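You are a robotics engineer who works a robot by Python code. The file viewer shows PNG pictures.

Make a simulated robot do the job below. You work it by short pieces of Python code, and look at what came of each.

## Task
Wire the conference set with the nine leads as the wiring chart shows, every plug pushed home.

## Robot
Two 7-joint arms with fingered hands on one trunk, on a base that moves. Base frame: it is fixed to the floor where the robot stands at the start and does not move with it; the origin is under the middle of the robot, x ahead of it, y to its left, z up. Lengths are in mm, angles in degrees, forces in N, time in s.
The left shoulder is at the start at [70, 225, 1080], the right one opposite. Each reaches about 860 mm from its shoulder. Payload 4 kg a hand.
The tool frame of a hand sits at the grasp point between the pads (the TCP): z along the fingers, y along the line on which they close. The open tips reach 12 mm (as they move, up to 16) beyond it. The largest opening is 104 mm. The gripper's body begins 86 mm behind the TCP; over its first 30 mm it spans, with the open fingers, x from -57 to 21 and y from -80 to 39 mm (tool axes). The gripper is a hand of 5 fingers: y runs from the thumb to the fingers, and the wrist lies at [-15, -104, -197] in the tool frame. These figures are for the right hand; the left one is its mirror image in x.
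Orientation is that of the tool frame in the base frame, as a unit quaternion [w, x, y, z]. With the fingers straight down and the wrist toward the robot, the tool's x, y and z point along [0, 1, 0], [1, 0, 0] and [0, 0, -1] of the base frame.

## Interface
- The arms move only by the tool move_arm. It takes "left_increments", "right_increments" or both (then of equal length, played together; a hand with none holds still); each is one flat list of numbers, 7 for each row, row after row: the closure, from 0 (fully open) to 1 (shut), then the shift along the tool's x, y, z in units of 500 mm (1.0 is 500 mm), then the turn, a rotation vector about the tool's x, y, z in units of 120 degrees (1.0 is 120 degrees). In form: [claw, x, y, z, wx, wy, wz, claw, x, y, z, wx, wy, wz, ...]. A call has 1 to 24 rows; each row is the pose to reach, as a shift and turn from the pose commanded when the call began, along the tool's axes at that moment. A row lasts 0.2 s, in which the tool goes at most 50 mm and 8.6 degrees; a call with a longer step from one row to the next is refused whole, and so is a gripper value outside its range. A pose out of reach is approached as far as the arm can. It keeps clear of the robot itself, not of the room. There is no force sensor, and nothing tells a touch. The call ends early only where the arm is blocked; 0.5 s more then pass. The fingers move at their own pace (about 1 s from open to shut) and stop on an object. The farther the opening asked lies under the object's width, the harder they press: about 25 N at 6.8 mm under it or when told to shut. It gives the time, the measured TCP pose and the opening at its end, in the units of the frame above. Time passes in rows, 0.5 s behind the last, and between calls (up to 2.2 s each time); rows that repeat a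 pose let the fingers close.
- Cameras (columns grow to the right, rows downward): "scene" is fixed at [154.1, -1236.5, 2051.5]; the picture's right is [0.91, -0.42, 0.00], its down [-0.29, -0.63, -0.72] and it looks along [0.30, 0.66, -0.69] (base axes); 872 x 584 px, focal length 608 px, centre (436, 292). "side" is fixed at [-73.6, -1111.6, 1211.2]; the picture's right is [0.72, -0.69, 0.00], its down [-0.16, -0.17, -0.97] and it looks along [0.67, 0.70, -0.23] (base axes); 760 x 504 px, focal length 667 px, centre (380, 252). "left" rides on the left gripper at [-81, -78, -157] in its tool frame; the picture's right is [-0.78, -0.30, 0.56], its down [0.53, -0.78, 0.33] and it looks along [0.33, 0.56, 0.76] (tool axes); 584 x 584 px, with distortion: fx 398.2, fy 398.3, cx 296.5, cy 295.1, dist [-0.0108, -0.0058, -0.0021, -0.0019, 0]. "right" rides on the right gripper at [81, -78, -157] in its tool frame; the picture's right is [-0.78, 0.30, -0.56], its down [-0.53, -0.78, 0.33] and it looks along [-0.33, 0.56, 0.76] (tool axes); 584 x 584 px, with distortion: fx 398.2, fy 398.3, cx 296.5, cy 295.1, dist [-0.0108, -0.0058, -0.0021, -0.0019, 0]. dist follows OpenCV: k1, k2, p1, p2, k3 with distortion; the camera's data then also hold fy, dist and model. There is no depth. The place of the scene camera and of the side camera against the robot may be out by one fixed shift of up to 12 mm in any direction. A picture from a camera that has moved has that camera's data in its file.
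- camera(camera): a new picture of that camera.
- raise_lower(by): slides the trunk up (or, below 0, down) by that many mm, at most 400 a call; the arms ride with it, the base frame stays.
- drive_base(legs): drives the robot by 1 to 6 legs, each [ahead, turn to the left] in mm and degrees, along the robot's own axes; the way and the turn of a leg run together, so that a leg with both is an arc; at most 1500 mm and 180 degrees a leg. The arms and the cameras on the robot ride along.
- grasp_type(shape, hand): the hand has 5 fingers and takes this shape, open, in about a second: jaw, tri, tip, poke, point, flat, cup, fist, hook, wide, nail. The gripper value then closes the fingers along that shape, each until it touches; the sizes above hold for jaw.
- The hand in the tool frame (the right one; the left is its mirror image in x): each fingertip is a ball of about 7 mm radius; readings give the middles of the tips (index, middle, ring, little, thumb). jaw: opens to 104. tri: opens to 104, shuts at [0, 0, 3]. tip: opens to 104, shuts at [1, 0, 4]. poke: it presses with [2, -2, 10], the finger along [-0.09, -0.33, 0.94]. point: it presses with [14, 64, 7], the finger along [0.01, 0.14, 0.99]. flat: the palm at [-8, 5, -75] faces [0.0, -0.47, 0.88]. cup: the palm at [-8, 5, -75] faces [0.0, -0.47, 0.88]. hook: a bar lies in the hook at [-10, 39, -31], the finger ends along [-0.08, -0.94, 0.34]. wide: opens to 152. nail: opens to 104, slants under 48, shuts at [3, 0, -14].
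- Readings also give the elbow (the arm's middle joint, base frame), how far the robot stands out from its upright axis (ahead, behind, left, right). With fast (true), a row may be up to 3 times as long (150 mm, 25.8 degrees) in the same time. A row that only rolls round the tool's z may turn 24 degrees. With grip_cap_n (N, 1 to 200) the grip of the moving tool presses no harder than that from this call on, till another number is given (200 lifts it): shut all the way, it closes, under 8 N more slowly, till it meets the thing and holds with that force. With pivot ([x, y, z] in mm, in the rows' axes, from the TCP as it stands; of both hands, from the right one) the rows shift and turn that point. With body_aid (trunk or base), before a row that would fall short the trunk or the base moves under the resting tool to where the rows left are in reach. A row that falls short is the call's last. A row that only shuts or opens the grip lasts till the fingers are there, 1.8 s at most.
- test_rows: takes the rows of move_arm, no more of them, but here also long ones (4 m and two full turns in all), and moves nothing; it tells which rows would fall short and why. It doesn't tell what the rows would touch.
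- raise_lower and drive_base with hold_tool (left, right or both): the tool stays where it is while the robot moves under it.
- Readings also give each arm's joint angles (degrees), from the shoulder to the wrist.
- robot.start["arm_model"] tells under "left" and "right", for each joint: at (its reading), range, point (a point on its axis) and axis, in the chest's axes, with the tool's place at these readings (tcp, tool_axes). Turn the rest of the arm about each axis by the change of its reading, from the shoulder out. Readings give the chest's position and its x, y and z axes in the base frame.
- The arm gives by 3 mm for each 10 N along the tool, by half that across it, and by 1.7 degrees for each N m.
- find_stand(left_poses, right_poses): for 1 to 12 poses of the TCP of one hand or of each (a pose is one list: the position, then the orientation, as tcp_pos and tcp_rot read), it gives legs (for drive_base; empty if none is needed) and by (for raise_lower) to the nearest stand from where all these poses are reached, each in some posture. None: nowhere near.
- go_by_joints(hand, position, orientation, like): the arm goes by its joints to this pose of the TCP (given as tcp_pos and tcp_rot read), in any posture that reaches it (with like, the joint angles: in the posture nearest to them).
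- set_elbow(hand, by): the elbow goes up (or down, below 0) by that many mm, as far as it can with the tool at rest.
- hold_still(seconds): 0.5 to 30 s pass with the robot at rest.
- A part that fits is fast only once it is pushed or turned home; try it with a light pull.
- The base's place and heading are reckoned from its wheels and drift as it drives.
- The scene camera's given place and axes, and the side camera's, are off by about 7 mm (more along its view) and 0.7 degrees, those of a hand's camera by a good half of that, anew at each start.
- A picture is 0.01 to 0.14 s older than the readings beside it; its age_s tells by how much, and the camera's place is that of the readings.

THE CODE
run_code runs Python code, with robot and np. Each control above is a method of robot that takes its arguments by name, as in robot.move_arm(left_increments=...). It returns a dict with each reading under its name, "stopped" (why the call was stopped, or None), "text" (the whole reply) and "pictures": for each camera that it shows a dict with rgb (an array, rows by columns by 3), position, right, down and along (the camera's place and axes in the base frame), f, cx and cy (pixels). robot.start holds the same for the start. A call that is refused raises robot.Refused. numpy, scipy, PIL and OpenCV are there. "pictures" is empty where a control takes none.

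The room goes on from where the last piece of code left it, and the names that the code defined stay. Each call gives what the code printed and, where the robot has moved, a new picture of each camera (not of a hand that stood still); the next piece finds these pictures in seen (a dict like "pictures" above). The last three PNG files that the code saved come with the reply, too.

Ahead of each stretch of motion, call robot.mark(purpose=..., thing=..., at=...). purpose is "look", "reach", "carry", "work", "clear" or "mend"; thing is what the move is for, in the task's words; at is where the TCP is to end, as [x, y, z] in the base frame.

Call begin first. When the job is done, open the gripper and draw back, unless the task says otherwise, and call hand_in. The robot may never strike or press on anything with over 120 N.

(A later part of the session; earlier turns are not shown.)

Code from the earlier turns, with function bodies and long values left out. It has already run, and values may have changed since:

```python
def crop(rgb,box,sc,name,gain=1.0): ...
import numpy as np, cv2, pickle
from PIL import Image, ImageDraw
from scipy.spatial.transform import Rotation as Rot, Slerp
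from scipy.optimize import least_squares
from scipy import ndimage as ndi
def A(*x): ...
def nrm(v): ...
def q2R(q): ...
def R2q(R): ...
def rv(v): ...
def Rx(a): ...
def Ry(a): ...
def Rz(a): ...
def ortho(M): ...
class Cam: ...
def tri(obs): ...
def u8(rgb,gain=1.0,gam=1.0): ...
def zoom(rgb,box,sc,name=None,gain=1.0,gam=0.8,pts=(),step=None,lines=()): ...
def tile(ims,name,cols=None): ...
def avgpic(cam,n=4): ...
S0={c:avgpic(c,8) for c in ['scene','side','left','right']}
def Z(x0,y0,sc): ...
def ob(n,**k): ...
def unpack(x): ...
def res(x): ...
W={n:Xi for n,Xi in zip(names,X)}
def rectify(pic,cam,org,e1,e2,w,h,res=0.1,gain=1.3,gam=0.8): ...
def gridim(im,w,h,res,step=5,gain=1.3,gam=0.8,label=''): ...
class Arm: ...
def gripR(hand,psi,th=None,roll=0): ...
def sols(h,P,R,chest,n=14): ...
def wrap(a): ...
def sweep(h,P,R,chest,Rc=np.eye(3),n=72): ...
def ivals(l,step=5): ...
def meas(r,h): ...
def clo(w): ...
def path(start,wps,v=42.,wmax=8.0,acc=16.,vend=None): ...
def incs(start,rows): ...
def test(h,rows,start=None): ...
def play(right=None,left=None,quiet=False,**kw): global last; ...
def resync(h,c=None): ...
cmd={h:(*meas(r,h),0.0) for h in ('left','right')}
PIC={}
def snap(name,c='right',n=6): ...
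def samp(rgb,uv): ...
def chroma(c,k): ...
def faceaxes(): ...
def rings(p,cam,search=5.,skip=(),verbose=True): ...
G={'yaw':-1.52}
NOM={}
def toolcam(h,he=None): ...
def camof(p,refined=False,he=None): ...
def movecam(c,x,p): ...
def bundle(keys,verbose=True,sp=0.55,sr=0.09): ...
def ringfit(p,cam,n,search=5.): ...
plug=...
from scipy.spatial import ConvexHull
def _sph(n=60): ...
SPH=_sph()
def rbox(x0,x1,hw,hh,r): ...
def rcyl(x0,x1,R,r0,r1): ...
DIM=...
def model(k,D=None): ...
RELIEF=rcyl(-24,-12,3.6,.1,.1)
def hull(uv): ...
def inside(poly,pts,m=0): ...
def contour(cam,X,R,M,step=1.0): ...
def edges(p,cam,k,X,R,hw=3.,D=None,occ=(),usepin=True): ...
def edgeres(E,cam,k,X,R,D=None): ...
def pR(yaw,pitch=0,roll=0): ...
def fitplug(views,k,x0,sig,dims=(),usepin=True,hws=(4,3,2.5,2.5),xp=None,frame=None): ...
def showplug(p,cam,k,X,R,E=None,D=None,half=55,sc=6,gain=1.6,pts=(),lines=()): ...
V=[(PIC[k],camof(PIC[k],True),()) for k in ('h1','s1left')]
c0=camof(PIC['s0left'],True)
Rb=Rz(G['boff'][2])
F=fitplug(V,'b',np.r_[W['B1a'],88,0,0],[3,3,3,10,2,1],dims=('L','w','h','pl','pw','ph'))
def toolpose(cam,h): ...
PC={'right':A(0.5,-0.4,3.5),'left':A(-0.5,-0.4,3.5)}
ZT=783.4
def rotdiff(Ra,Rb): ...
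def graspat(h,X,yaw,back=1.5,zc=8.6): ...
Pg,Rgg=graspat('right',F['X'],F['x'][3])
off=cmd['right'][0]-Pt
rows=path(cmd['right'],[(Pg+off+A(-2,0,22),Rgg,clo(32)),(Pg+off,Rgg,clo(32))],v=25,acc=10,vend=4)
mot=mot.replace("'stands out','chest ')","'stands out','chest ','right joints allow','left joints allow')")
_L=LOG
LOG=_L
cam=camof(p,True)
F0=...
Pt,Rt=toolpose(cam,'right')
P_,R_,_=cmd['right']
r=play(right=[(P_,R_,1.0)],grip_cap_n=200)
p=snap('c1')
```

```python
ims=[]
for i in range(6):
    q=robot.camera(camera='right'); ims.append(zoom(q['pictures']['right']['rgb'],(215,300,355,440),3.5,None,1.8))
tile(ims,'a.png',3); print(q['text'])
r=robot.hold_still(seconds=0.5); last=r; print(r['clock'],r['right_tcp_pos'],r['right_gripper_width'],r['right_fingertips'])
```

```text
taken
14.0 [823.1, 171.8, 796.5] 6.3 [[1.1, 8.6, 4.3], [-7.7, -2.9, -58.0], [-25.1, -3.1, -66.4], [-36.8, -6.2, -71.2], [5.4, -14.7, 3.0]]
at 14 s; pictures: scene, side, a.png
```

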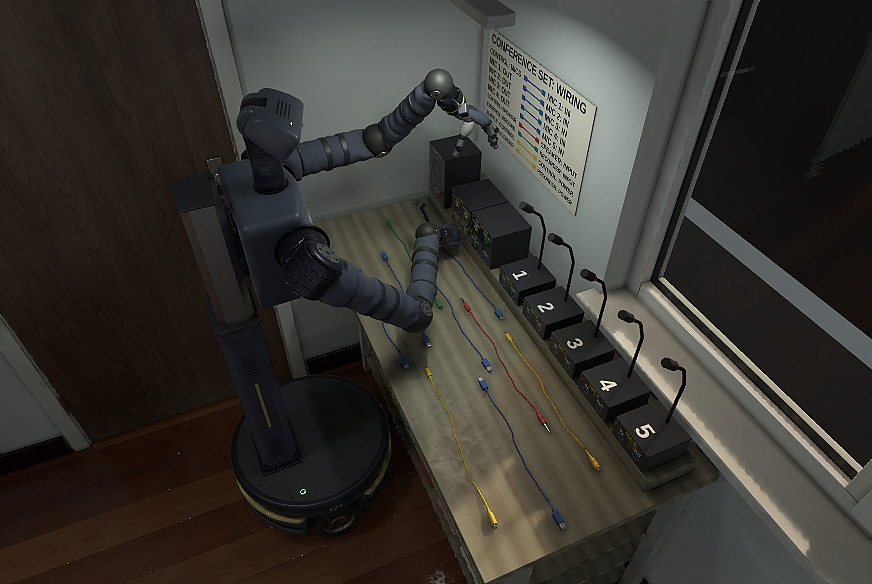

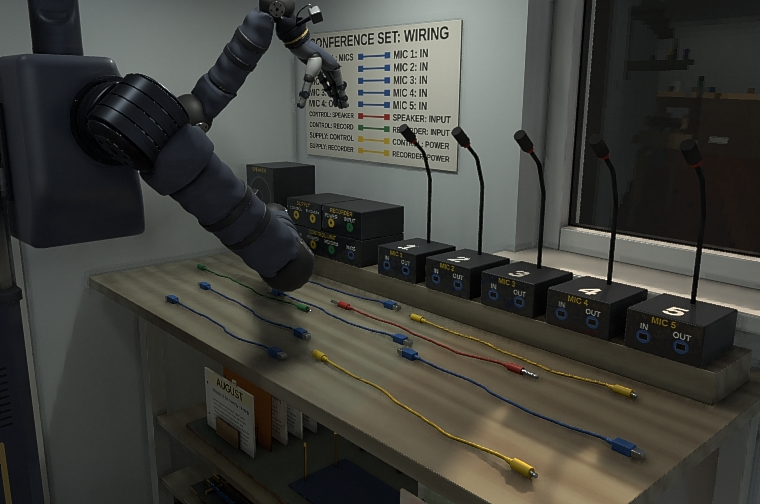

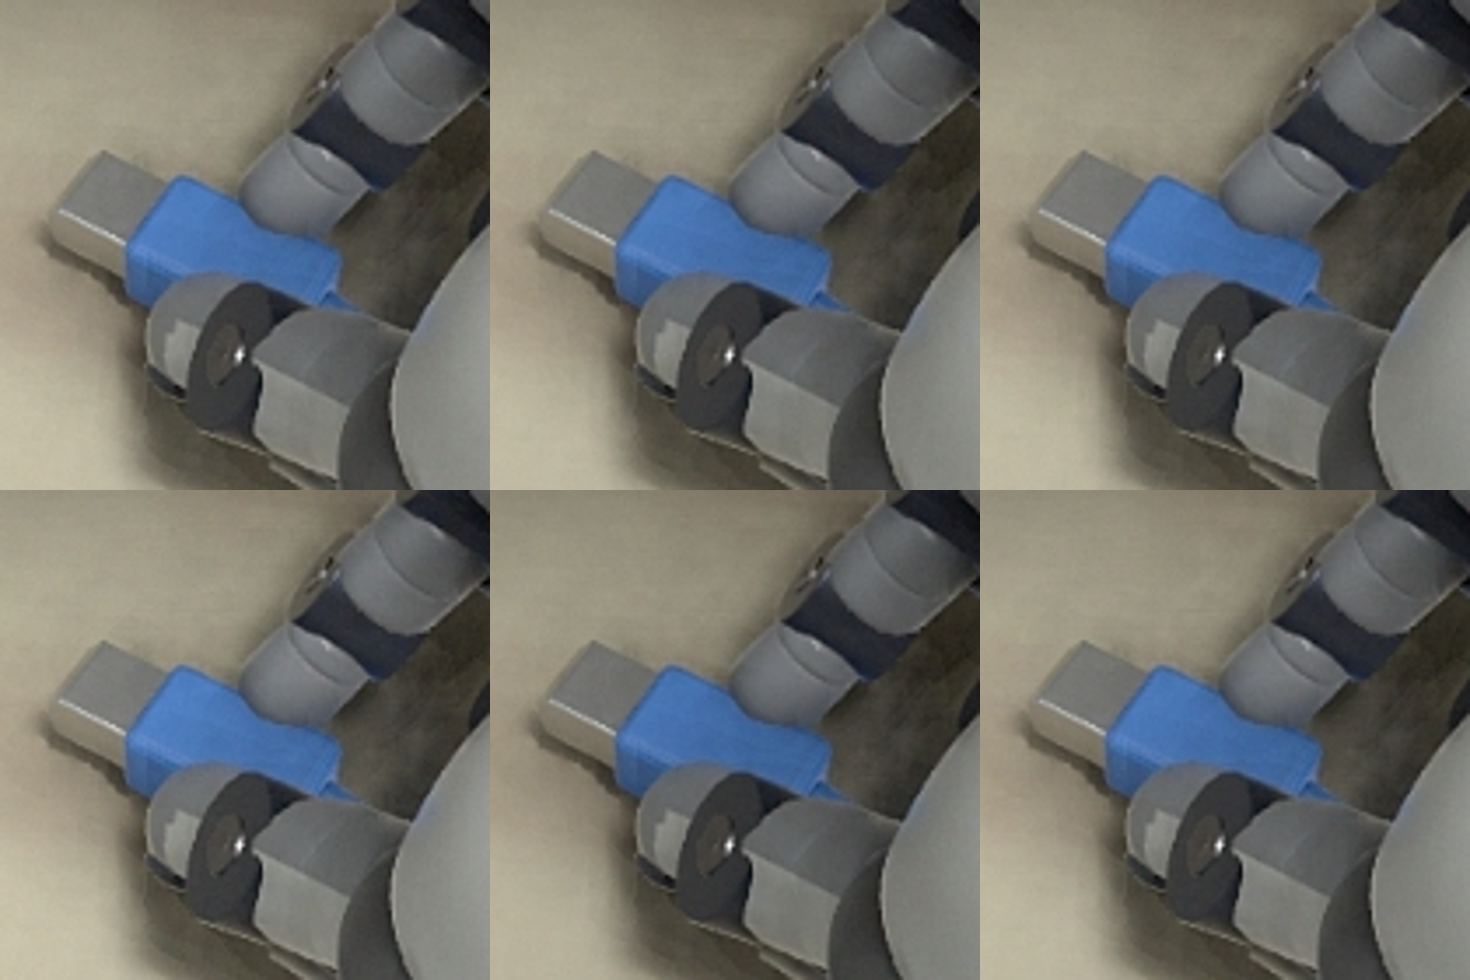

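```python
p=snap('c2'); p['rings']=rings(p,camof(p),search=3,verbose=False); p['man']={}
def locate(p,sp=0.6,sr=0.1,search=4,verbose=True,skip=()):
    p['dpose']=np.zeros(6); p.setdefault('man',{})
    for s_ in (search,0):
        p['rings']=rings(p,camof(p,True),search=s_,verbose=False,skip=skip); ns=list(p['rings'])
        if not ns: break
        X=np.array([W[n] for n in ns]); uv=np.array([p['rings'][n]['uv'] for n in ns]); sg=np.array([0.2 if p['rings'][n]['n']>62 else 0.45 for n in ns])[:,None]
        so=least_squares(lambda x:np.r_[((movecam(camof(p),x,p).proj(X)-uv)/sg).ravel(),x/np.r_[[sp]*3,[sr]*3]],p['dpose'],loss='soft_l1',f_scale=2); p['dpose']=so.x
    cam=camof(p,True)
    if verbose: print('located',p['dpose'],{n:(np.round(f['uv']-cam.proj(W[n]),2).tolist(),f['n']) for n,f in p['rings'].items()})
    return cam
cam=locate(p); Pt,Rt=toolpose(cam,'right'); print(Pt)
def circ(c,r_): a=np.radians(np.arange(0,360,15)); return np.stack([c[0]+r_*np.cos(a),c[1]+r_*np.sin(a)],1)
occ=[hull(np.r_[circ((297,354),15),circ((330,320),16)]),hull(np.r_[circ((274,395),18.5),circ((315,408),20),circ((290,410),27)])]
F1=fitplug([(p,cam,occ)],'b',[822.5,178,789,76,0,0],[3,3,1.5,15,6,12],hws=(5,4,3,2.5,2.5)); print(F1['x'],F1['sd'],F1['mad'])
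im=showplug(p,cam,'b',F1['X'],F1['R'],F1['Es'][0],sc=9,lines=[(np.r_[o,o[:1]],(255,0,0)) for o in occ]); im.save('a.png')
print('tips',[Pt+Rt@np.array(last['right_fingertips'][i]) for i in (0,4)])
```

```text
located [-0.68  0.84  0.81 -0.01 -0.03  0.05] {'SPK': ([0.03, -0.01], 72), 'CSPK': ([0.01, -0.01], 72), 'SUPC': ([0.01, 0.12], 43), 'CP': ([-0.02, -0.05], 53)}
[823.26 173.89 794.43]
[821.78 180.76 788.16  75.32   2.3   -8.5 ] [0.55 0.33 1.13 0.76 1.43 2.49] 0.11396087010278502
tips [array([831.83, 177.49, 791.73]), array([808.49, 179.84, 795.33])]
at 14 s; pictures: a.png
```

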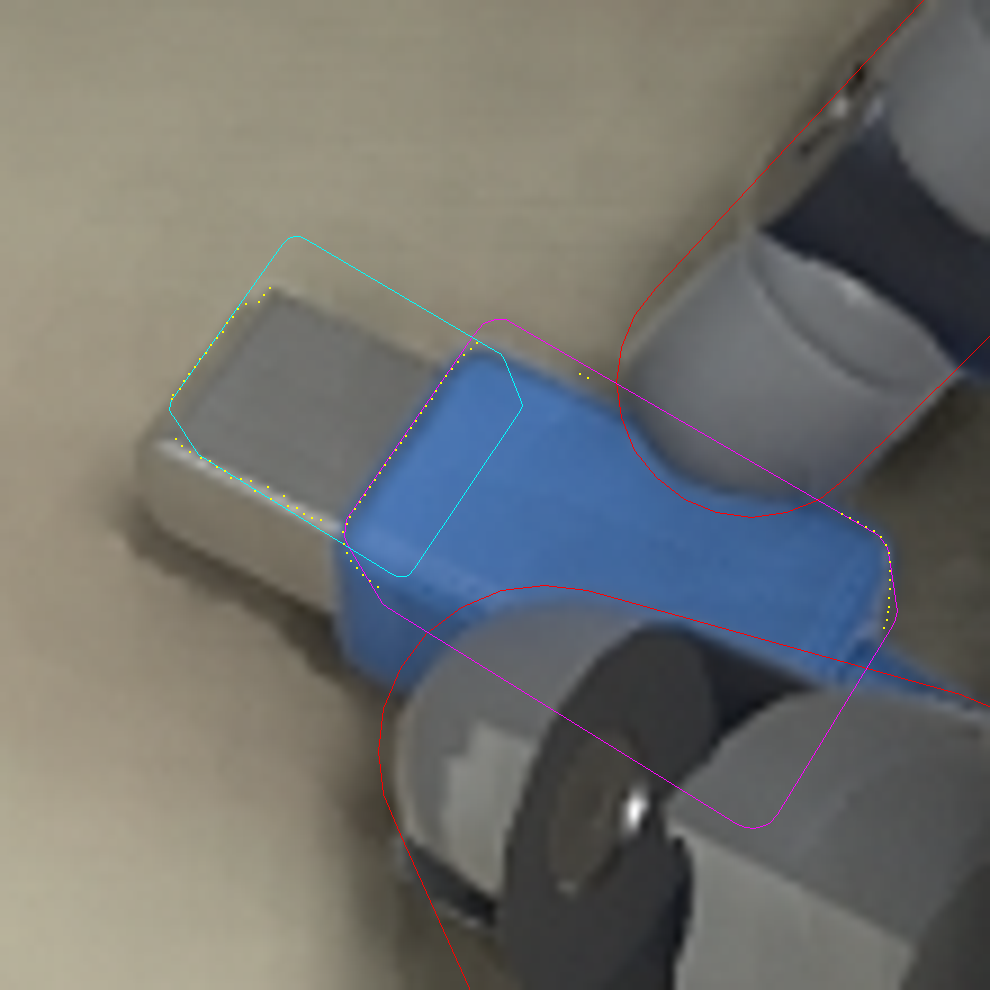

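```python
robot.mark(purpose='mend',thing='blue lead, first plug',at=[823,174,794])
P_,R_,_=cmd['right']
r=play(right=[(P_,R_,1.0)],grip_cap_n=10); print(r['right_fingertips'])
def strip(n=6,c='right',box=(215,300,355,440),name='a.png'):
    ims=[]
    for i in range(n):
        q=robot.camera(camera=c); ims.append(zoom(q['pictures'][c]['rgb'],box,3.5,None,1.8))
    tile(ims,name,3)
strip()
```

```text
r t14.7 [823.1 171.8 796.6] err [ 0.3  -0.26  4.33] [-0.03 -0.18 -0.29] w 7.0 q [ 43.   4. -65.  79.  18. -49.  82.] el [ 560. -227.  926.] cz 1159.4
[[0.3, 9.9, 4.2], [-8.2, -2.1, -58.9], [-25.1, -3.1, -66.4], [-36.8, -6.2, -71.2], [1.4, -14.1, 3.0]]
at 15 s; pictures: scene, side, a.png
```

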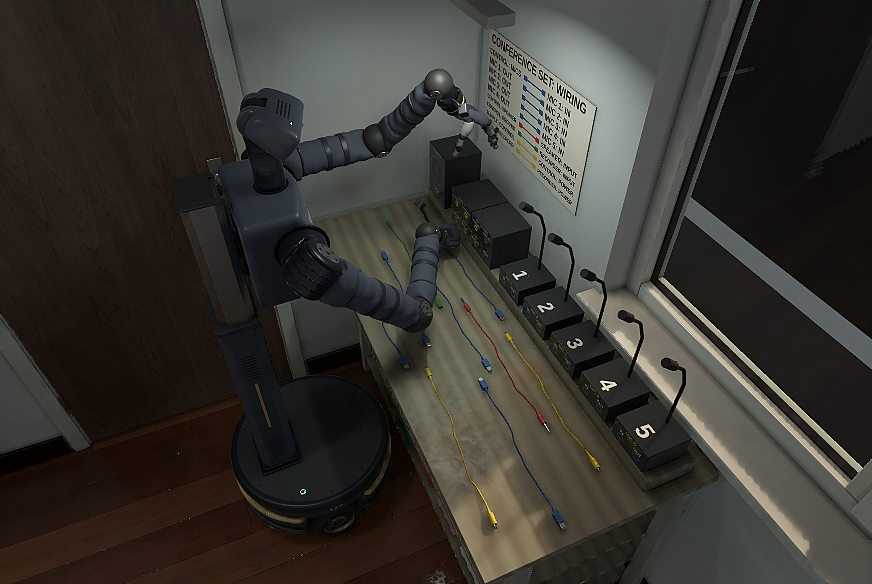

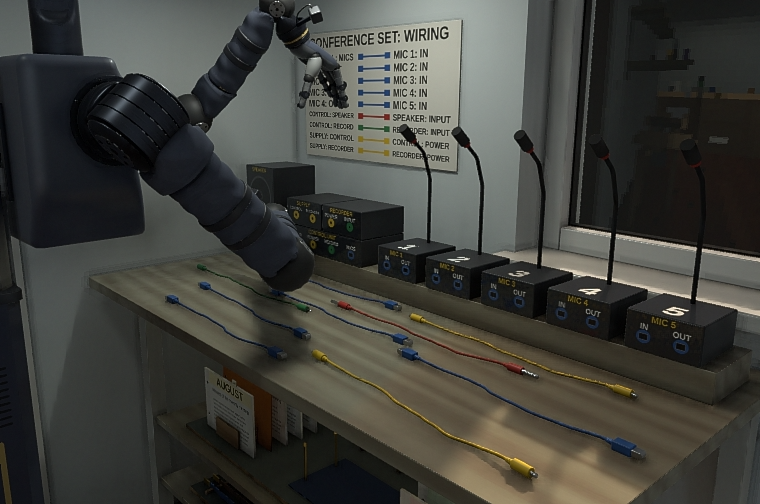

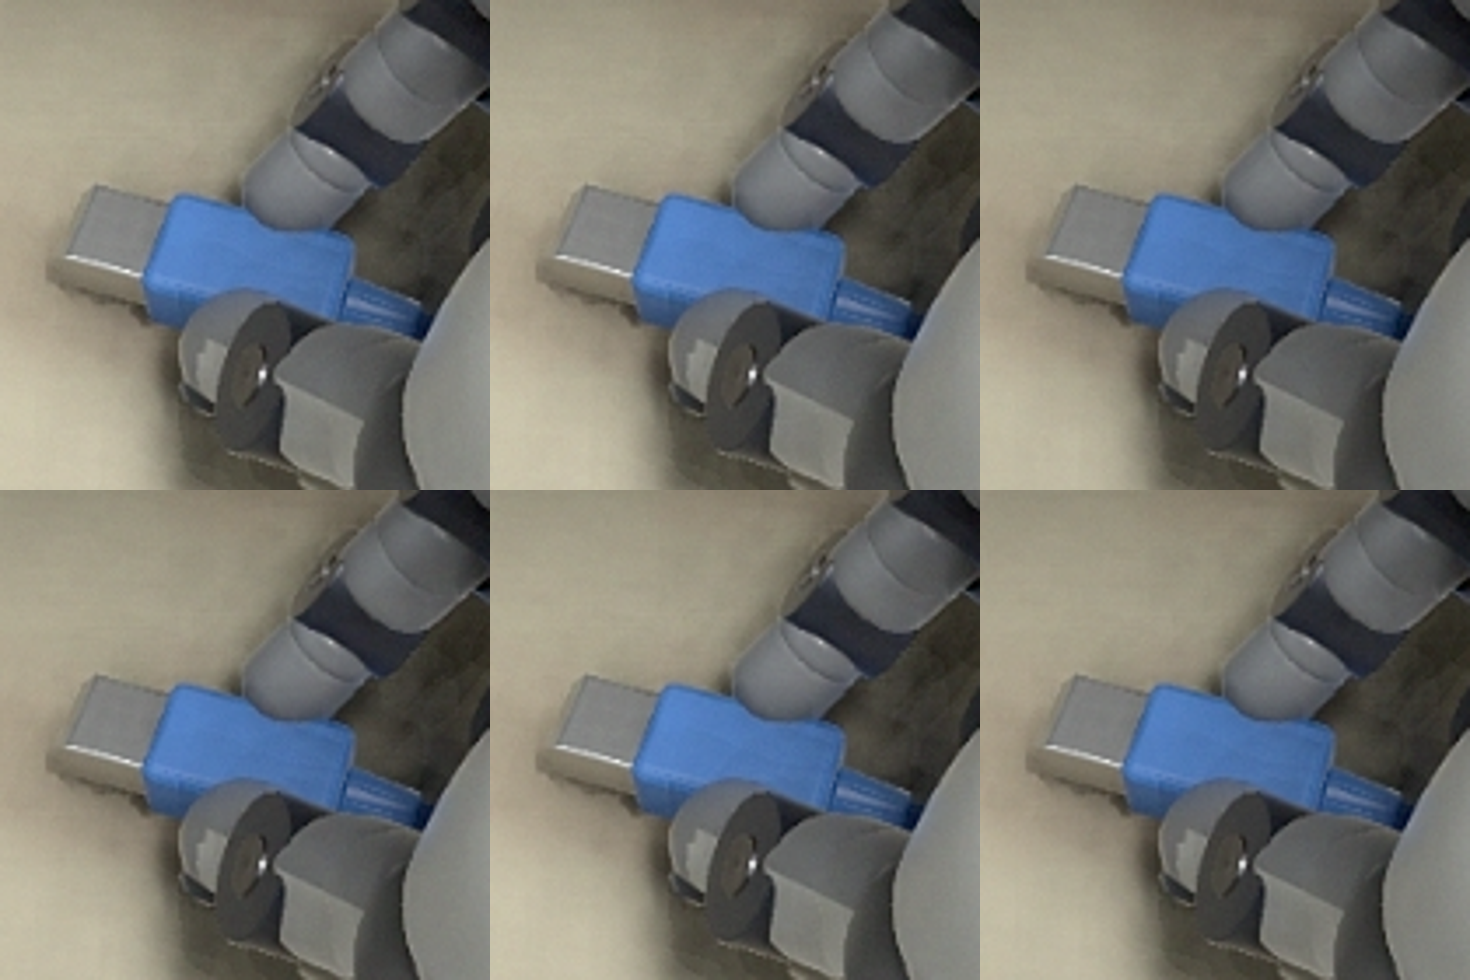

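```python
plug2=r'''
def model(k,D=None):
    D=D or DIM[k]; L=D['L']
    if k=='b':
        e=L+D['pl']; c=D['pr']; w,h=D['pw'],D['ph']
        nose=np.array([[e,y*(w-c),z*(h-c)] for y in (-1,1) for z in (-1,1)])
        return rbox(-L,L,D['w'],D['h'],D['r']),np.r_[rbox(L-2,e-c+.4,w,h,0.4),nose]
    return rcyl(-L,L,D['w'],D['r'],D['r']),rcyl(L-1,L+D['pl'],D['pw'],0.1,D['pr'])
def circ(c,r_): a=np.radians(np.arange(0,360,15)); return np.stack([c[0]+r_*np.cos(a),c[1]+r_*np.sin(a)],1)
def handcam(h):
    """camera in the grip frame: origin TCP, x along the nominal plug axis, z up"""
    c=toolcam(h); R=gripR(h,0); c.C=R@c.C; c.R=R@c.R; return c
def fingerocc(h,tips,m=1.5):
    c=toolcam(h); sg=1 if h=='right' else -1; I=np.array(tips[0]); T=np.array(tips[4]); o=[]
    for balls in ([(I,7),(I+A(2*sg,8,-15),8)],[(T,8),(T+A(0,-4,-20),11),(T+A(0,-12,-50),11)]):
        o.append(hull(np.concatenate([c.proj(X+SPH*(r_+m)) for X,r_ in balls])))
    return o
def coarse(p,cam,k,x0,occ,sig,dims=(0,1,3)):
    from scipy.optimize import minimize
    ch=chroma(p['rgb'],k); c=cam.proj(x0[:3]); hb=int(40*cam.f/np.linalg.norm(x0[:3]-cam.C)); x1,y1=int(c[0])-hb,int(c[1])-hb
    yy,xx=np.mgrid[y1:y1+2*hb,x1:x1+2*hb]; sub=ndi.map_coordinates(ch,[yy,xx],order=0,mode='nearest')
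    B=model(k)[0]; S=4
    def mask(poly):
        m=np.zeros((2*hb,2*hb),np.uint8); cv2.fillConvexPoly(m,np.round((poly-[x1,y1])*16).astype(np.int32),255,cv2.LINE_AA,4); return m/255.
    hi=np.percentile(sub[mask(hull(cam.proj(x0[:3]+B@pR(*x0[3:6]).T)))>0],85); lo=np.median(sub)
    s=np.clip((sub-(hi+lo)/2)/max(hi-lo,5)*4,-1,1)
    for o in occ: s=s*(1-mask(o))
    best=None
    def f(u):
        x=x0.copy(); x[list(dims)]+=u*np.array(sig)[list(dims)]; R=pR(*x[3:6])
        m=np.maximum(mask(hull(cam.proj(x[:3]+B@R.T))),mask(hull(cam.proj(x[:3]+rcyl(-23,-12,2.6,.1,.1)@R.T))))
        return -(m*s).sum()+3*(u@u)
    for dy in (-1,0,1):
        u0=np.zeros(len(dims)); u0[-1]=dy
        so=minimize(f,u0,method='Nelder-Mead',options=dict(initial_simplex=np.r_[[u0],u0+0.7*np.eye(len(dims))],xatol=.02,fatol=.3))
        if best is None or so.fun<best.fun: best=so
    x=x0.copy(); x[list(dims)]+=best.x*np.array(sig)[list(dims)]; return x
def inhand(p,k,xp,sig=(2,1.5,0.5,6,3,5),name=None,usepin=True,x0=None):
    h=p['h']; cam=handcam(h); occ=fingerocc(h,p['r'][h+'_fingertips']); xp=np.array(xp,float)
    x=coarse(p,cam,k,xp if x0 is None else np.array(x0,float),occ,(3,2,1,6,3,5))
    F=fitplug([(p,cam,occ)],k,x,sig,xp=xp,usepin=usepin,hws=(4,3,2.5,2.5))
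    print('in hand',F['x'],'sd',F['sd'],'mad %.2f'%F['mad'],F['n'],'tip',F['tip'])
    F['im']=showplug(p,cam,k,F['X'],F['R'],F['Es'][0],half=60 if k!='r' else 75,sc=6 if k!='r' else 4.8,lines=[(np.r_[o,o[:1]],(255,0,0)) for o in occ])
    if name: F['im'].save(name)
    return F
'''
open('plug2.py','w').write(plug2); exec(plug2)
DIM['b'].update(pr=1.0,pl=12.5)
V=[(PIC[k],camof(PIC[k],True),()) for k in ('g1','h1','s1left')]
F0=fitplug(V,'b',np.r_[822.8,178.5,789,90.8,0,0],[2,2,1,3,.5,.5],dims=('L','w','h','pl','pw','ph','r')); print(F0['x'],F0['sd'],F0['mad'])
a=showplug(*V[0][:2],'b',F0['X'],F0['R'],F0['Es'][0],F0['D'],half=60,sc=6)
DIM['b'].update({k:float(F0['D'][k]) for k in ('L','w','h','r')})
p=snap('c3'); cam=locate(p); Pt,Rt=toolpose(cam,'right'); print(Pt,F0['X'][2]-Pt[2])
H=inhand(p,'b',[4,0,F0['X'][2]-Pt[2],0,0,0]); tile([a,H['im']],'a.png')
```

```text
[822.96 178.48 788.75  91.24  -0.07  -0.    12.71   7.3    6.72  12.76   6.03   3.94   1.89] [0.14 0.08 0.34 0.27 0.45 0.48 0.08 0.12 0.23 0.23 0.25 0.59 0.27] 0.0779172669263485
located [-0.67  0.86  0.86 -0.01 -0.03  0.05] {'SPK': ([0.03, -0.01], 72), 'CSPK': ([0.02, -0.01], 72), 'SUPC': ([0.0, 0.1], 43), 'CP': ([-0.03, -0.05], 53)}
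[823.27 173.92 794.48] -5.730900739000276
in hand [ 4.87  3.26 -5.79  1.06  1.86  1.72] sd [0.16 0.24 0.48 0.63 1.14 1.93] mad 0.08 119 tip [30.06  3.72 -4.97]
at 15 s; pictures: a.png
```

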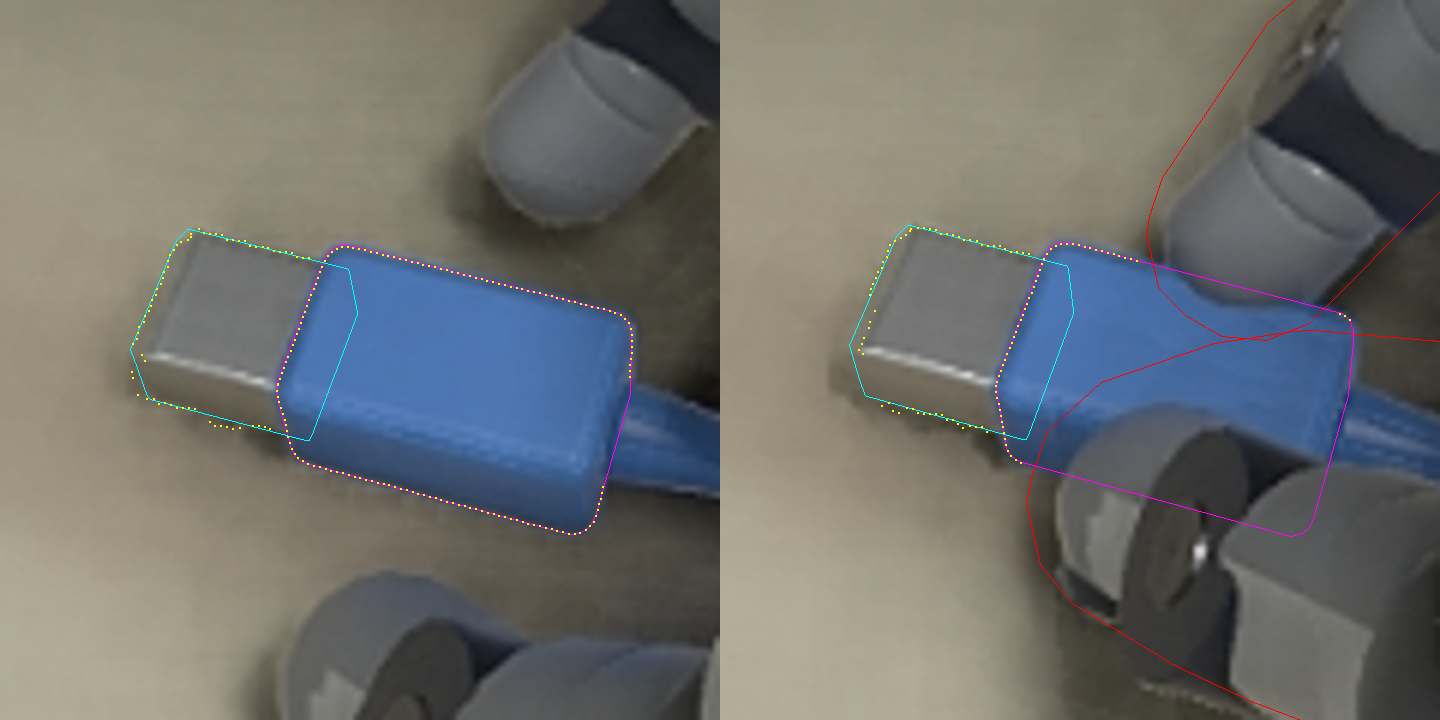

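```python
yw=G['yaw']
carry1=[(A(810,165,845),gripR('right',90),1),(A(775,20,960),gripR('right',75),1),(A(765,-200,1185),gripR('right',25),1),(A(652,-463,1200),gripR('right',-25),1)]
carry2=[(A(690,-530,1130),gripR('right',-25),1),(A(740,-630,1000),gripR('right',-20),1),(A(800,-712,870),gripR('right',yw),1)]
rows1=path(cmd['right'],carry1,v=40,acc=10); rows2=path(carry1[-1],carry2,v=36,acc=10)
print(len(rows1),test('right',rows1)); print(len(rows2),test('right',rows1+rows2+[(A(840,-712,862),gripR('right',yw),1)]))
chest=np.array(last['chest position'])
for P,R,_ in carry1+carry2:
    S=[s for s in sweep('right',P,R,chest) if s[3]>2 and s[1][2]<60 and -20<s[0]<170]
    print(P,'neg',ivals([s[0] for s in S if s[1][5]<0]),'pos',ivals([s[0] for s in S if s[1][5]>0]))
```

```text
25 right hand would fall short: row 12, 13 (row 12: joint 1, 6 at its end (1 is at the shoulder); short by 22.0 mm and 3.0 degrees; another posture of the arm reaches the last pose; with body_aid the robot looks for a place from which the rows are in reach)
16 right hand would fall short: row 12, 13, 14, 15 (row 12: joint 1, 6 at its end (1 is at the shoulder); short by 38.0 mm and 6.0 degrees; another posture of the arm reaches the last pose; with body_aid the robot looks for a place from which the rows are in reach)
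[810. 165. 845.] neg -10..135 pos 45..135
[775.  20. 960.] neg -10..135 pos 40..145
[ 765. -200. 1185.] neg 90..140 pos 90..140
[ 652. -463. 1200.] neg 110..135 pos 110..135
[ 690. -530. 1130.] neg 90..140 pos 90..140
[ 740. -630. 1000.] neg -15..140 pos -15..5 60..160
[ 800. -712.  870.] neg -15..145 165..165 pos 50..165
at 15 s; pictures: scene, side
```

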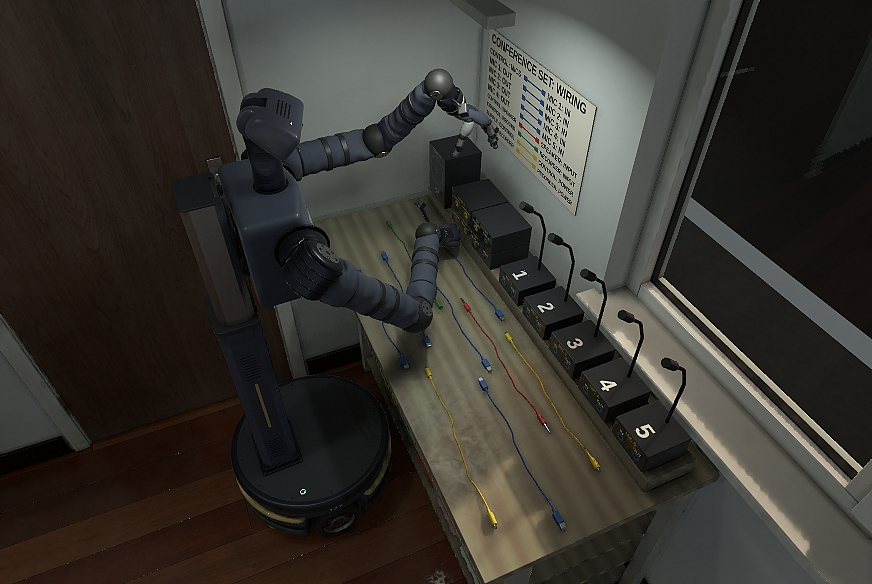

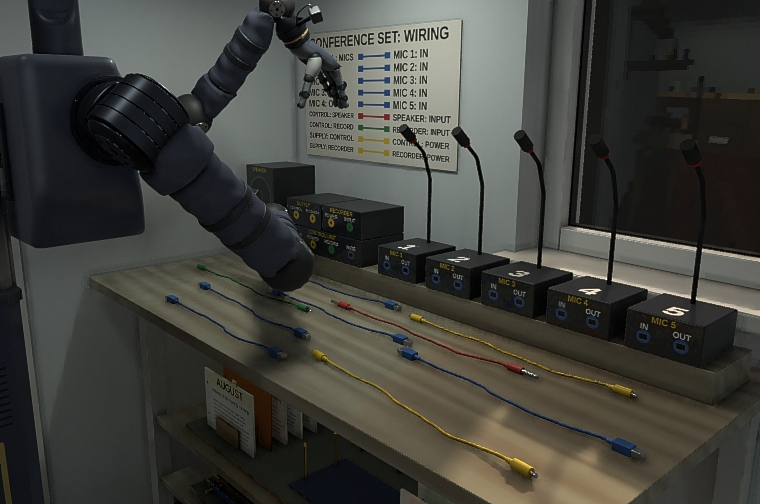

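```python
carry1=[(A(810,165,845),gripR('right',90),1),(A(775,20,970),gripR('right',75,48),1),(A(765,-200,1185),gripR('right',30,72),1),(A(640,-457,1210),gripR('right',-25,78),1)]
carry2=[(A(685,-530,1135),gripR('right',-25,68),1),(A(740,-630,1000),gripR('right',-20,50),1),(A(800,-712,870),gripR('right',yw),1)]
rows1=path(cmd['right'],carry1,v=42,acc=10); rows2=path(carry1[-1],carry2,v=36,acc=10)
print(len(rows1),test('right',rows1)); print(len(rows2),test('right',rows1+rows2+[(A(840,-712,862),gripR('right',yw),1)]))
for P,R,_ in carry1+carry2:
    S=[s for s in sweep('right',P,R,chest) if s[3]>2 and s[1][2]<60 and -20<s[0]<170]
    print(P,'neg',ivals([s[0] for s in S if s[1][5]<0]),'pos',ivals([s[0] for s in S if s[1][5]>0]),'wrist',np.round(P+R@A(-15,-104,-197)),'cam',np.round(P+R@A(81,-78,-157)))
```

```text
25 right hand would fall short: row 8, 9, 10, 11, 12, 13 (row 8: joint 4 at its end (1 is at the shoulder); short by 20.0 mm and 4.0 degrees; the last pose is in reach with the trunk moved by -100.0 mm; with body_aid the robot looks for a place from which the rows are in reach)
16 right hand would fall short: row 8, 9, 10, 11, 12, 13, 14, 15, 16, 17 (row 8: joint 4 at its end (1 is at the shoulder); short by 67.0 mm and 13.0 degrees; another posture of the arm reaches the last pose; with body_aid the robot looks for a place from which the rows are in reach)
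[810. 165. 845.] neg -10..135 pos 45..135 wrist [706.  32. 991.] cam [ 732.  132. 1019.]
[775.  20. 970.] neg -15..120 140..140 pos 40..120 wrist [ 634. -104. 1091.] cam [ 683.  -20. 1135.]
[ 765. -200. 1185.] neg  pos  wrist [ 547. -206. 1232.] cam [ 618. -195. 1311.]
[ 640. -457. 1210.] neg  pos  wrist [ 506. -280. 1236.] cam [ 549. -329. 1322.]
[ 685. -530. 1135.] neg -15..30 75..90 115..145 pos -15..25 80..145 wrist [ 558. -356. 1195.] cam [ 614. -411. 1269.]
[ 740. -630. 1000.] neg -15..110 140..165 pos -15..5 75..165 wrist [ 625. -477. 1115.] cam [ 703. -533. 1163.]
[ 800. -712.  870.] neg -15..145 165..165 pos 50..165 wrist [ 670. -604. 1016.] cam [ 769. -633. 1044.]
at 15 s; pictures: scene, side
```

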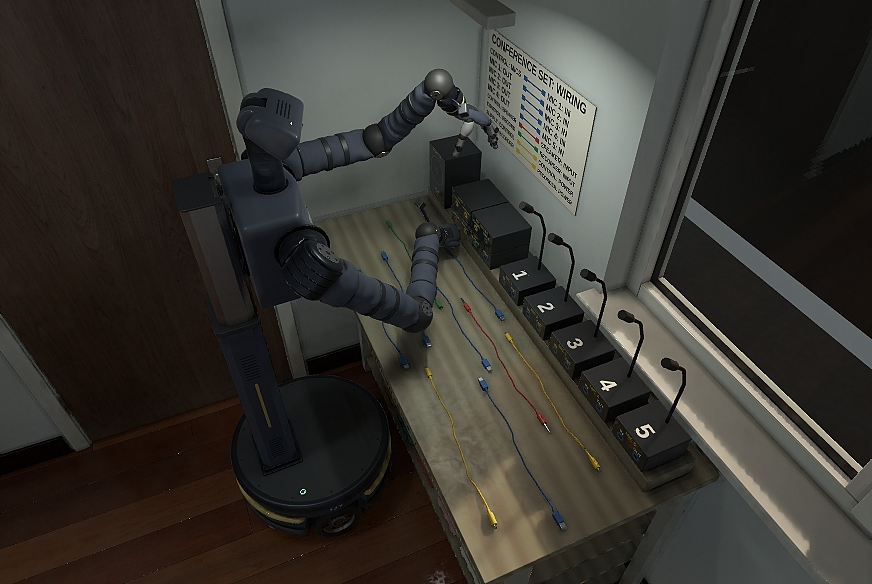

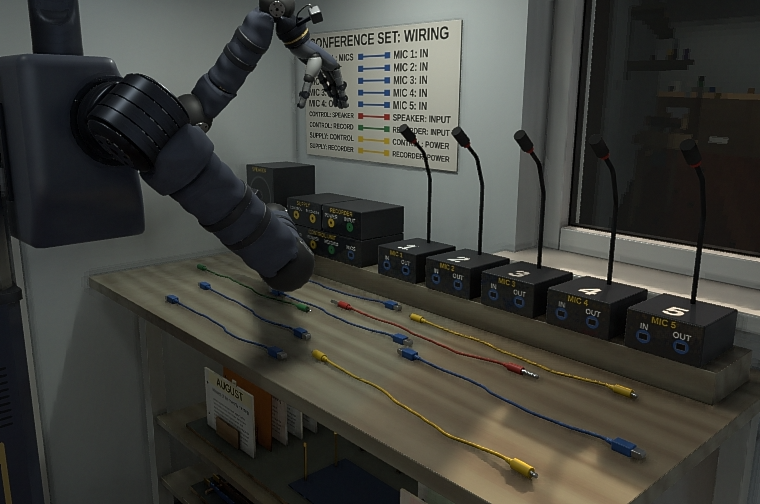

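```python
for P in (A(780,-230,1180),A(650,-470,1200)):
  print(P)
  for psi in (60,30,0,-25):
    o=[]
    for th in (38,48,58,68):
        S=[s for s in sweep('right',P,gripR('right',psi,th),chest,n=36) if s[3]>2 and s[1][2]<60 and -20<s[0]<170 and s[1][5]<0]
        o.append('%d:%-22s'%(th,ivals([s[0] for s in S],10)))
    print('  psi',psi,' '.join(o))
for th1,th2,ps1,ps2 in [(50,55,45,-10),(50,50,60,0),(45,55,60,-25),(55,58,45,-25),(55,45,45,-25),(45,45,70,-10)]:
    carry1=[(A(810,165,845),gripR('right',90),1),(A(790,20,970),gripR('right',80,44),1),(A(785,-230,1180),gripR('right',ps1,th1),1),(A(650,-470,1200),gripR('right',ps2,th2),1)]
    carry2=[(A(690,-540,1125),gripR('right',-25,50),1),(A(740,-630,1000),gripR('right',-25,45),1),(A(800,-712,870),gripR('right',yw),1)]
    rows1=path(cmd['right'],carry1,v=42,acc=10); rows2=path(carry1[-1],carry2,v=36,acc=10)
    print(th1,th2,ps1,ps2,test('right',rows1+rows2+[(A(840,-712,862),gripR('right',yw),1)])[:150])
```

```text
[ 780. -230. 1180.]
  psi 60 38:40..130                48:20..140                58:10..140                68:-10..110 130..140     
  psi 30 38:80..130                48:70..130                58:60..120                68:-10..100 130..140     
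  psi 0 38:120..150               48:                       58:130..150               68:0..0 120..150         
  psi -25 38:                       48:140..160               58:140..160               68:0..0 140..160         
[ 650. -470. 1200.]
  psi 60 38:20..120                48:10..20 40..110         58:10..10 40..100 130..130 68:0..0 40..90 120..140  
  psi 30 38:40..110                48:20..110                58:10..10 40..110         68:0..0 30..110          
  psi 0 38:80..120                48:70..120                58:                       68:                      
  psi -25 38:110..130               48:110..110               58:                       68:                      
50 55 45 -10 every row is in reach
50 50 60 0 every row is in reach
45 55 60 -25 right hand would fall short: row 13, 14, 15, 16, 17 (row 13: joint 1, 6 at its end (1 is at the shoulder); short by 14.0 mm and 5.0 degrees; another p
55 58 45 -25 right hand would fall short: row 12, 13, 14, 15, 16 (row 12: joint 1, 6 at its end (1 is at the shoulder); short by 10.0 mm and 2.0 degrees; another p
55 45 45 -25 right hand would fall short: row 12, 13, 14, 15, 16 (row 12: joint 1, 6 at its end (1 is at the shoulder); short by 11.0 mm and 3.0 degrees; another p
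45 45 70 -10 every row is in reach
at 15 s; pictures: scene, side
```

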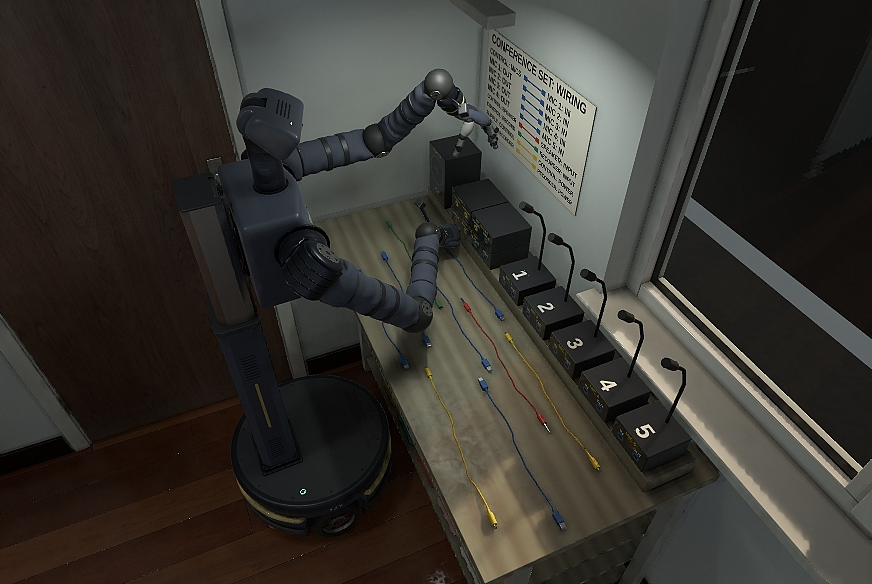

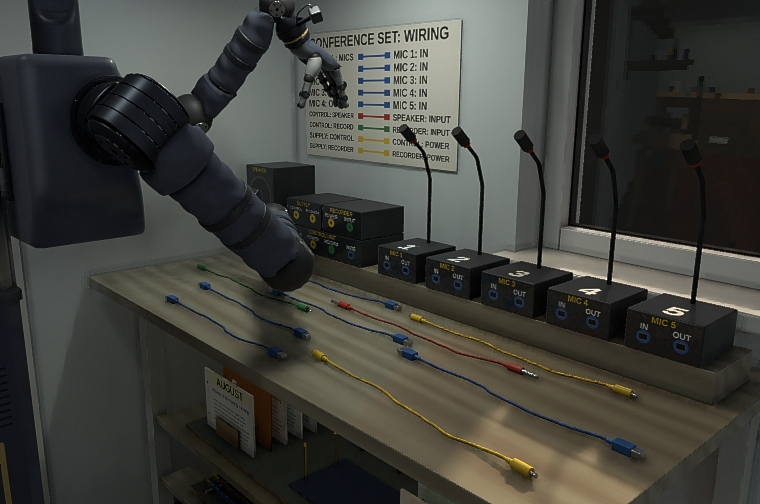

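```python
carry1=[(A(810,165,845),gripR('right',90),1),(A(790,20,970),gripR('right',80,44),1),(A(785,-230,1180),gripR('right',52,50),1),(A(652,-462,1200),gripR('right',-8,52),1)]
rows1=path(cmd['right'],carry1,v=44,acc=10,vend=7)
tt=test('right',rows1); print(len(rows1),tt)
if 'every' in tt:
    robot.mark(purpose='carry',thing='blue lead to MIC 5: IN',at=[838,-712,862])
    r=play(right=rows1); print(r['right_fingertips'])
```

```text
26 every row is in reach
r t17.8 [ 787.  -142.3 1133.1] err [-0.14 -2.09  2.9 ] [ 0.28 -0.22 -0.04] w 7.3 q [ 55.  43. -27. 130.  49. -91.  98.] el [ 540. -446. 1035.] cz 1160.9
r t21.0 [ 651.2 -462.7 1201.4] err [-0.8 -0.7  1.4] [ 0.17 -0.11  0.05] w 7.9 q [  44.  106.  -11.  140.   62. -102.  148.] el [ 281. -541. 1241.] cz 1161.1
[[1.9, 10.3, 3.8], [-7.6, -2.4, -58.7], [-25.1, -3.1, -66.4], [-36.8, -6.2, -71.2], [1.2, -14.2, 3.0]]
at 21 s; pictures: scene, right, side
```

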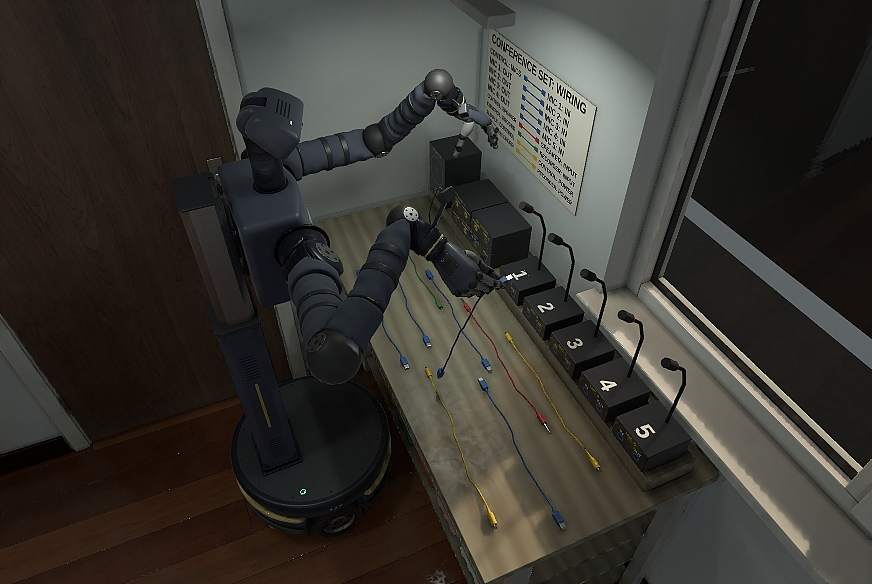

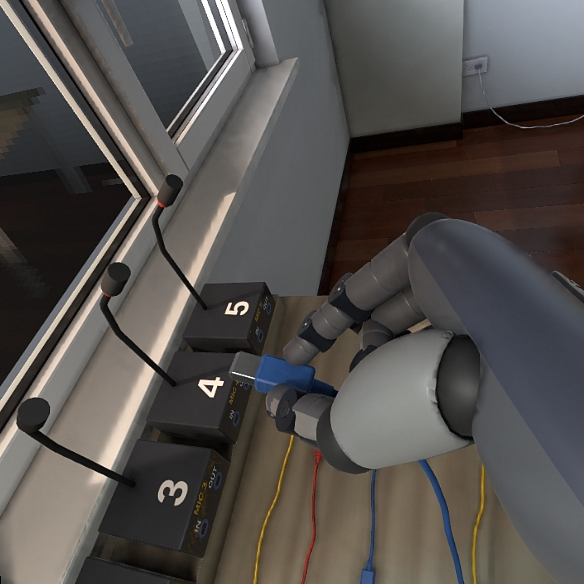

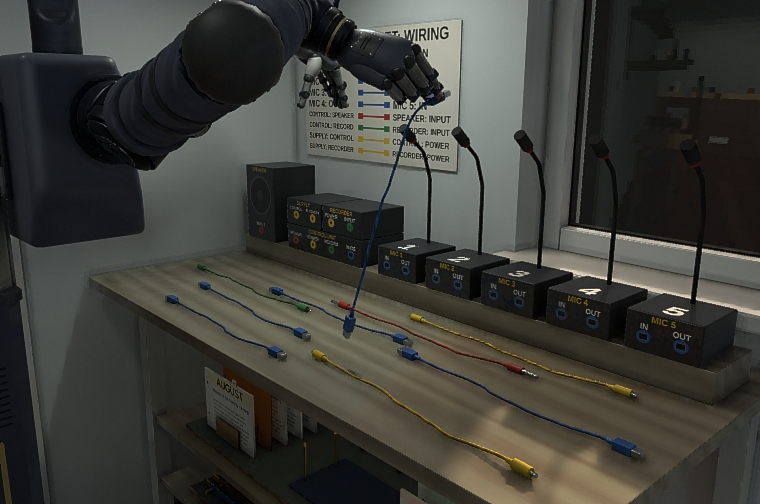

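```python
cd=camof(S0['side']); cs=camof(S0['scene'])
print(tri([(cd,A(348.5,324)),(cs,A(441,373))]))
ims=[]
for i in range(3):
    q=robot.camera(camera='side'); ims.append(zoom(q['pictures']['side']['rgb'],(320,290,380,350),6,None,1.8))
q=avgpic('scene',3); ims.append(zoom(q['rgb'],(410,340,470,400),6,None,1.8))
tile(ims,'b.png')
p=snap('t1'); H1=inhand(p,'b',H['x'],sig=(1,1,.5,4,10,4),name='a.png')
ps=avgpic('side',4); zoom(ps['rgb'],(370,50,470,150),9,'c.png',1.5)
```

```text
(array([ 563.49, -380.18,  859.75]), array([-0.03, -0.01,  0.05,  0.02]))
in hand [ 6.34  3.3  -5.51  1.29  7.51  1.93] sd [0.16 0.23 0.47 0.65 1.19 1.83] mad 0.15 139 tip [31.32  3.86 -2.21]
at 26 s; pictures: b.png, a.png, c.png
```

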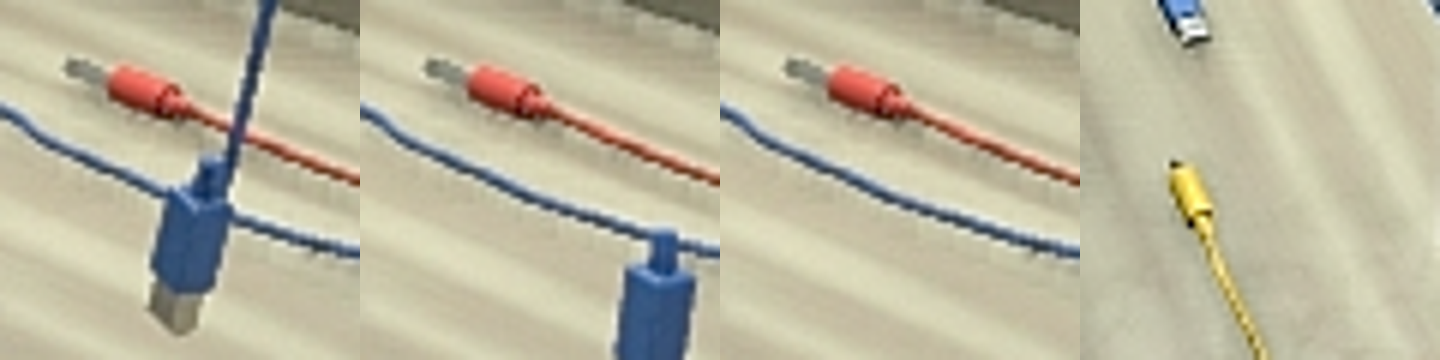

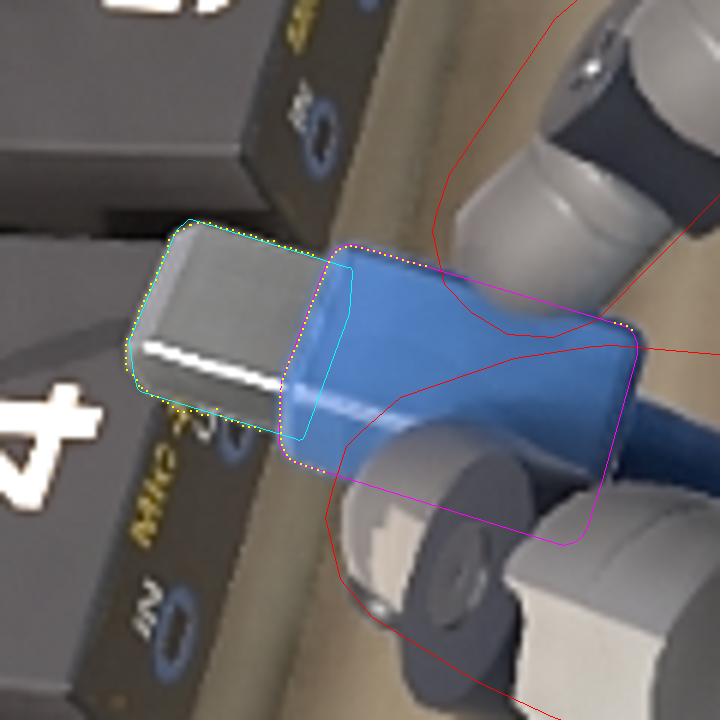

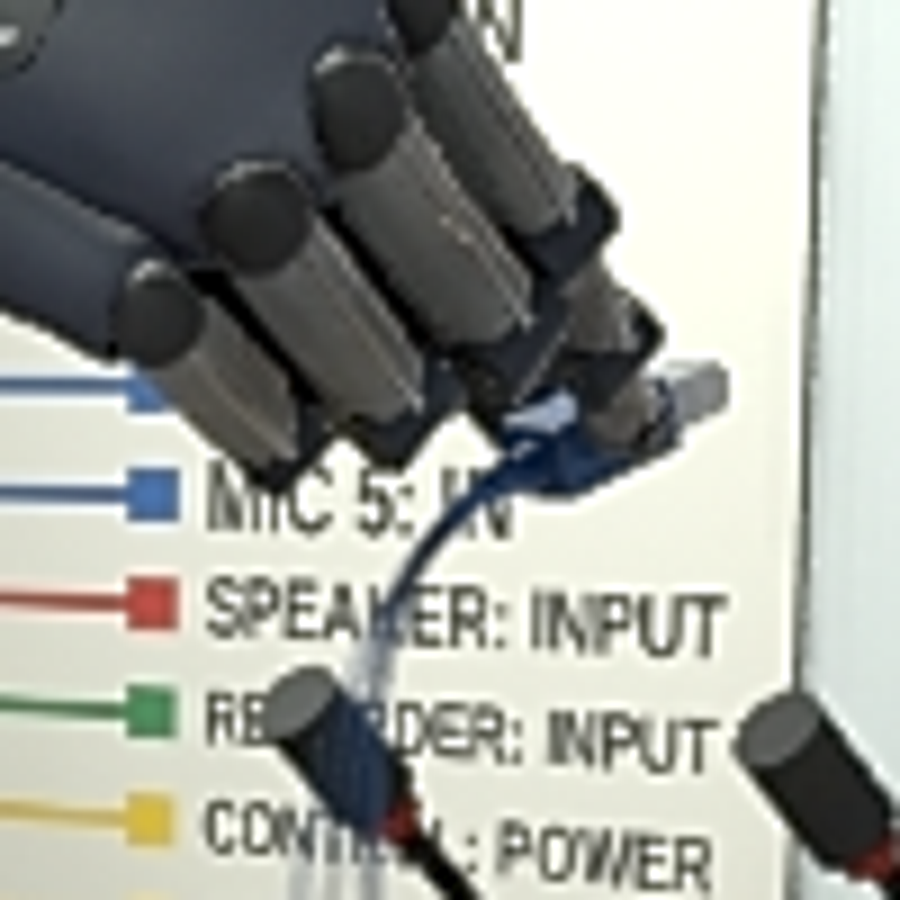

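```python
def blob(p,ref,k,box):
    d=chroma(p['rgb'].astype(float),k)-chroma(ref['rgb'],k); x0,y0,x1,y1=box
    d=ndi.uniform_filter(d[y0:y1,x0:x1],7); j,i=np.unravel_index(d.argmax(),d.shape); return A(i+x0,j+y0),d.max()
for i in range(8):
    a=robot.camera(camera='side')['pictures']['side']; u,m=blob(a,S0['side'],'b',(300,280,520,400)); print(u,round(m),cd.hit(u,2,850))
```

```text
[371. 340.] 53 [ 559.57 -435.    850.  ]
[374. 341.] 56 [ 560.01 -441.    850.  ]
[376. 341.] 58 [ 562.15 -443.02  850.  ]
[378. 343.] 56 [ 558.74 -450.84  850.  ]
[380. 343.] 58 [ 560.86 -452.85  850.  ]
[383. 344.] 54 [ 561.29 -458.71  850.  ]
[384. 344.] 54 [ 562.35 -459.71  850.  ]
[384. 344.] 59 [ 562.35 -459.71  850.  ]
at 30 s; pictures: none, as the robot has not moved
```

```python
for i in range(3):
    a=robot.camera(camera='side')['pictures']['side']; u,m=blob(a,S0['side'],'b',(300,280,520,400))
    b=robot.camera(camera='scene')['pictures']['scene']; v,m2=blob(b,S0['scene'],'b',(400,340,520,460)); print(u,v,tri([(cd,u),(cs,v)]))
tile([zoom(a['rgb'],(340,290,440,390),6,None,1.8),zoom(b['rgb'],(410,350,510,450),6,None,1.8)],'a.png')
```

```text
[392. 346.] [463. 393.] (array([ 596.08, -441.4 ,  832.75]), array([-0.5 , -0.15,  0.74,  0.42]))
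[392. 346.] [463. 393.] (array([ 596.08, -441.4 ,  832.75]), array([-0.5 , -0.15,  0.74,  0.42]))
[392. 346.] [463. 393.] (array([ 596.08, -441.4 ,  832.75]), array([-0.5 , -0.15,  0.74,  0.42]))
at 31 s; pictures: a.png
```

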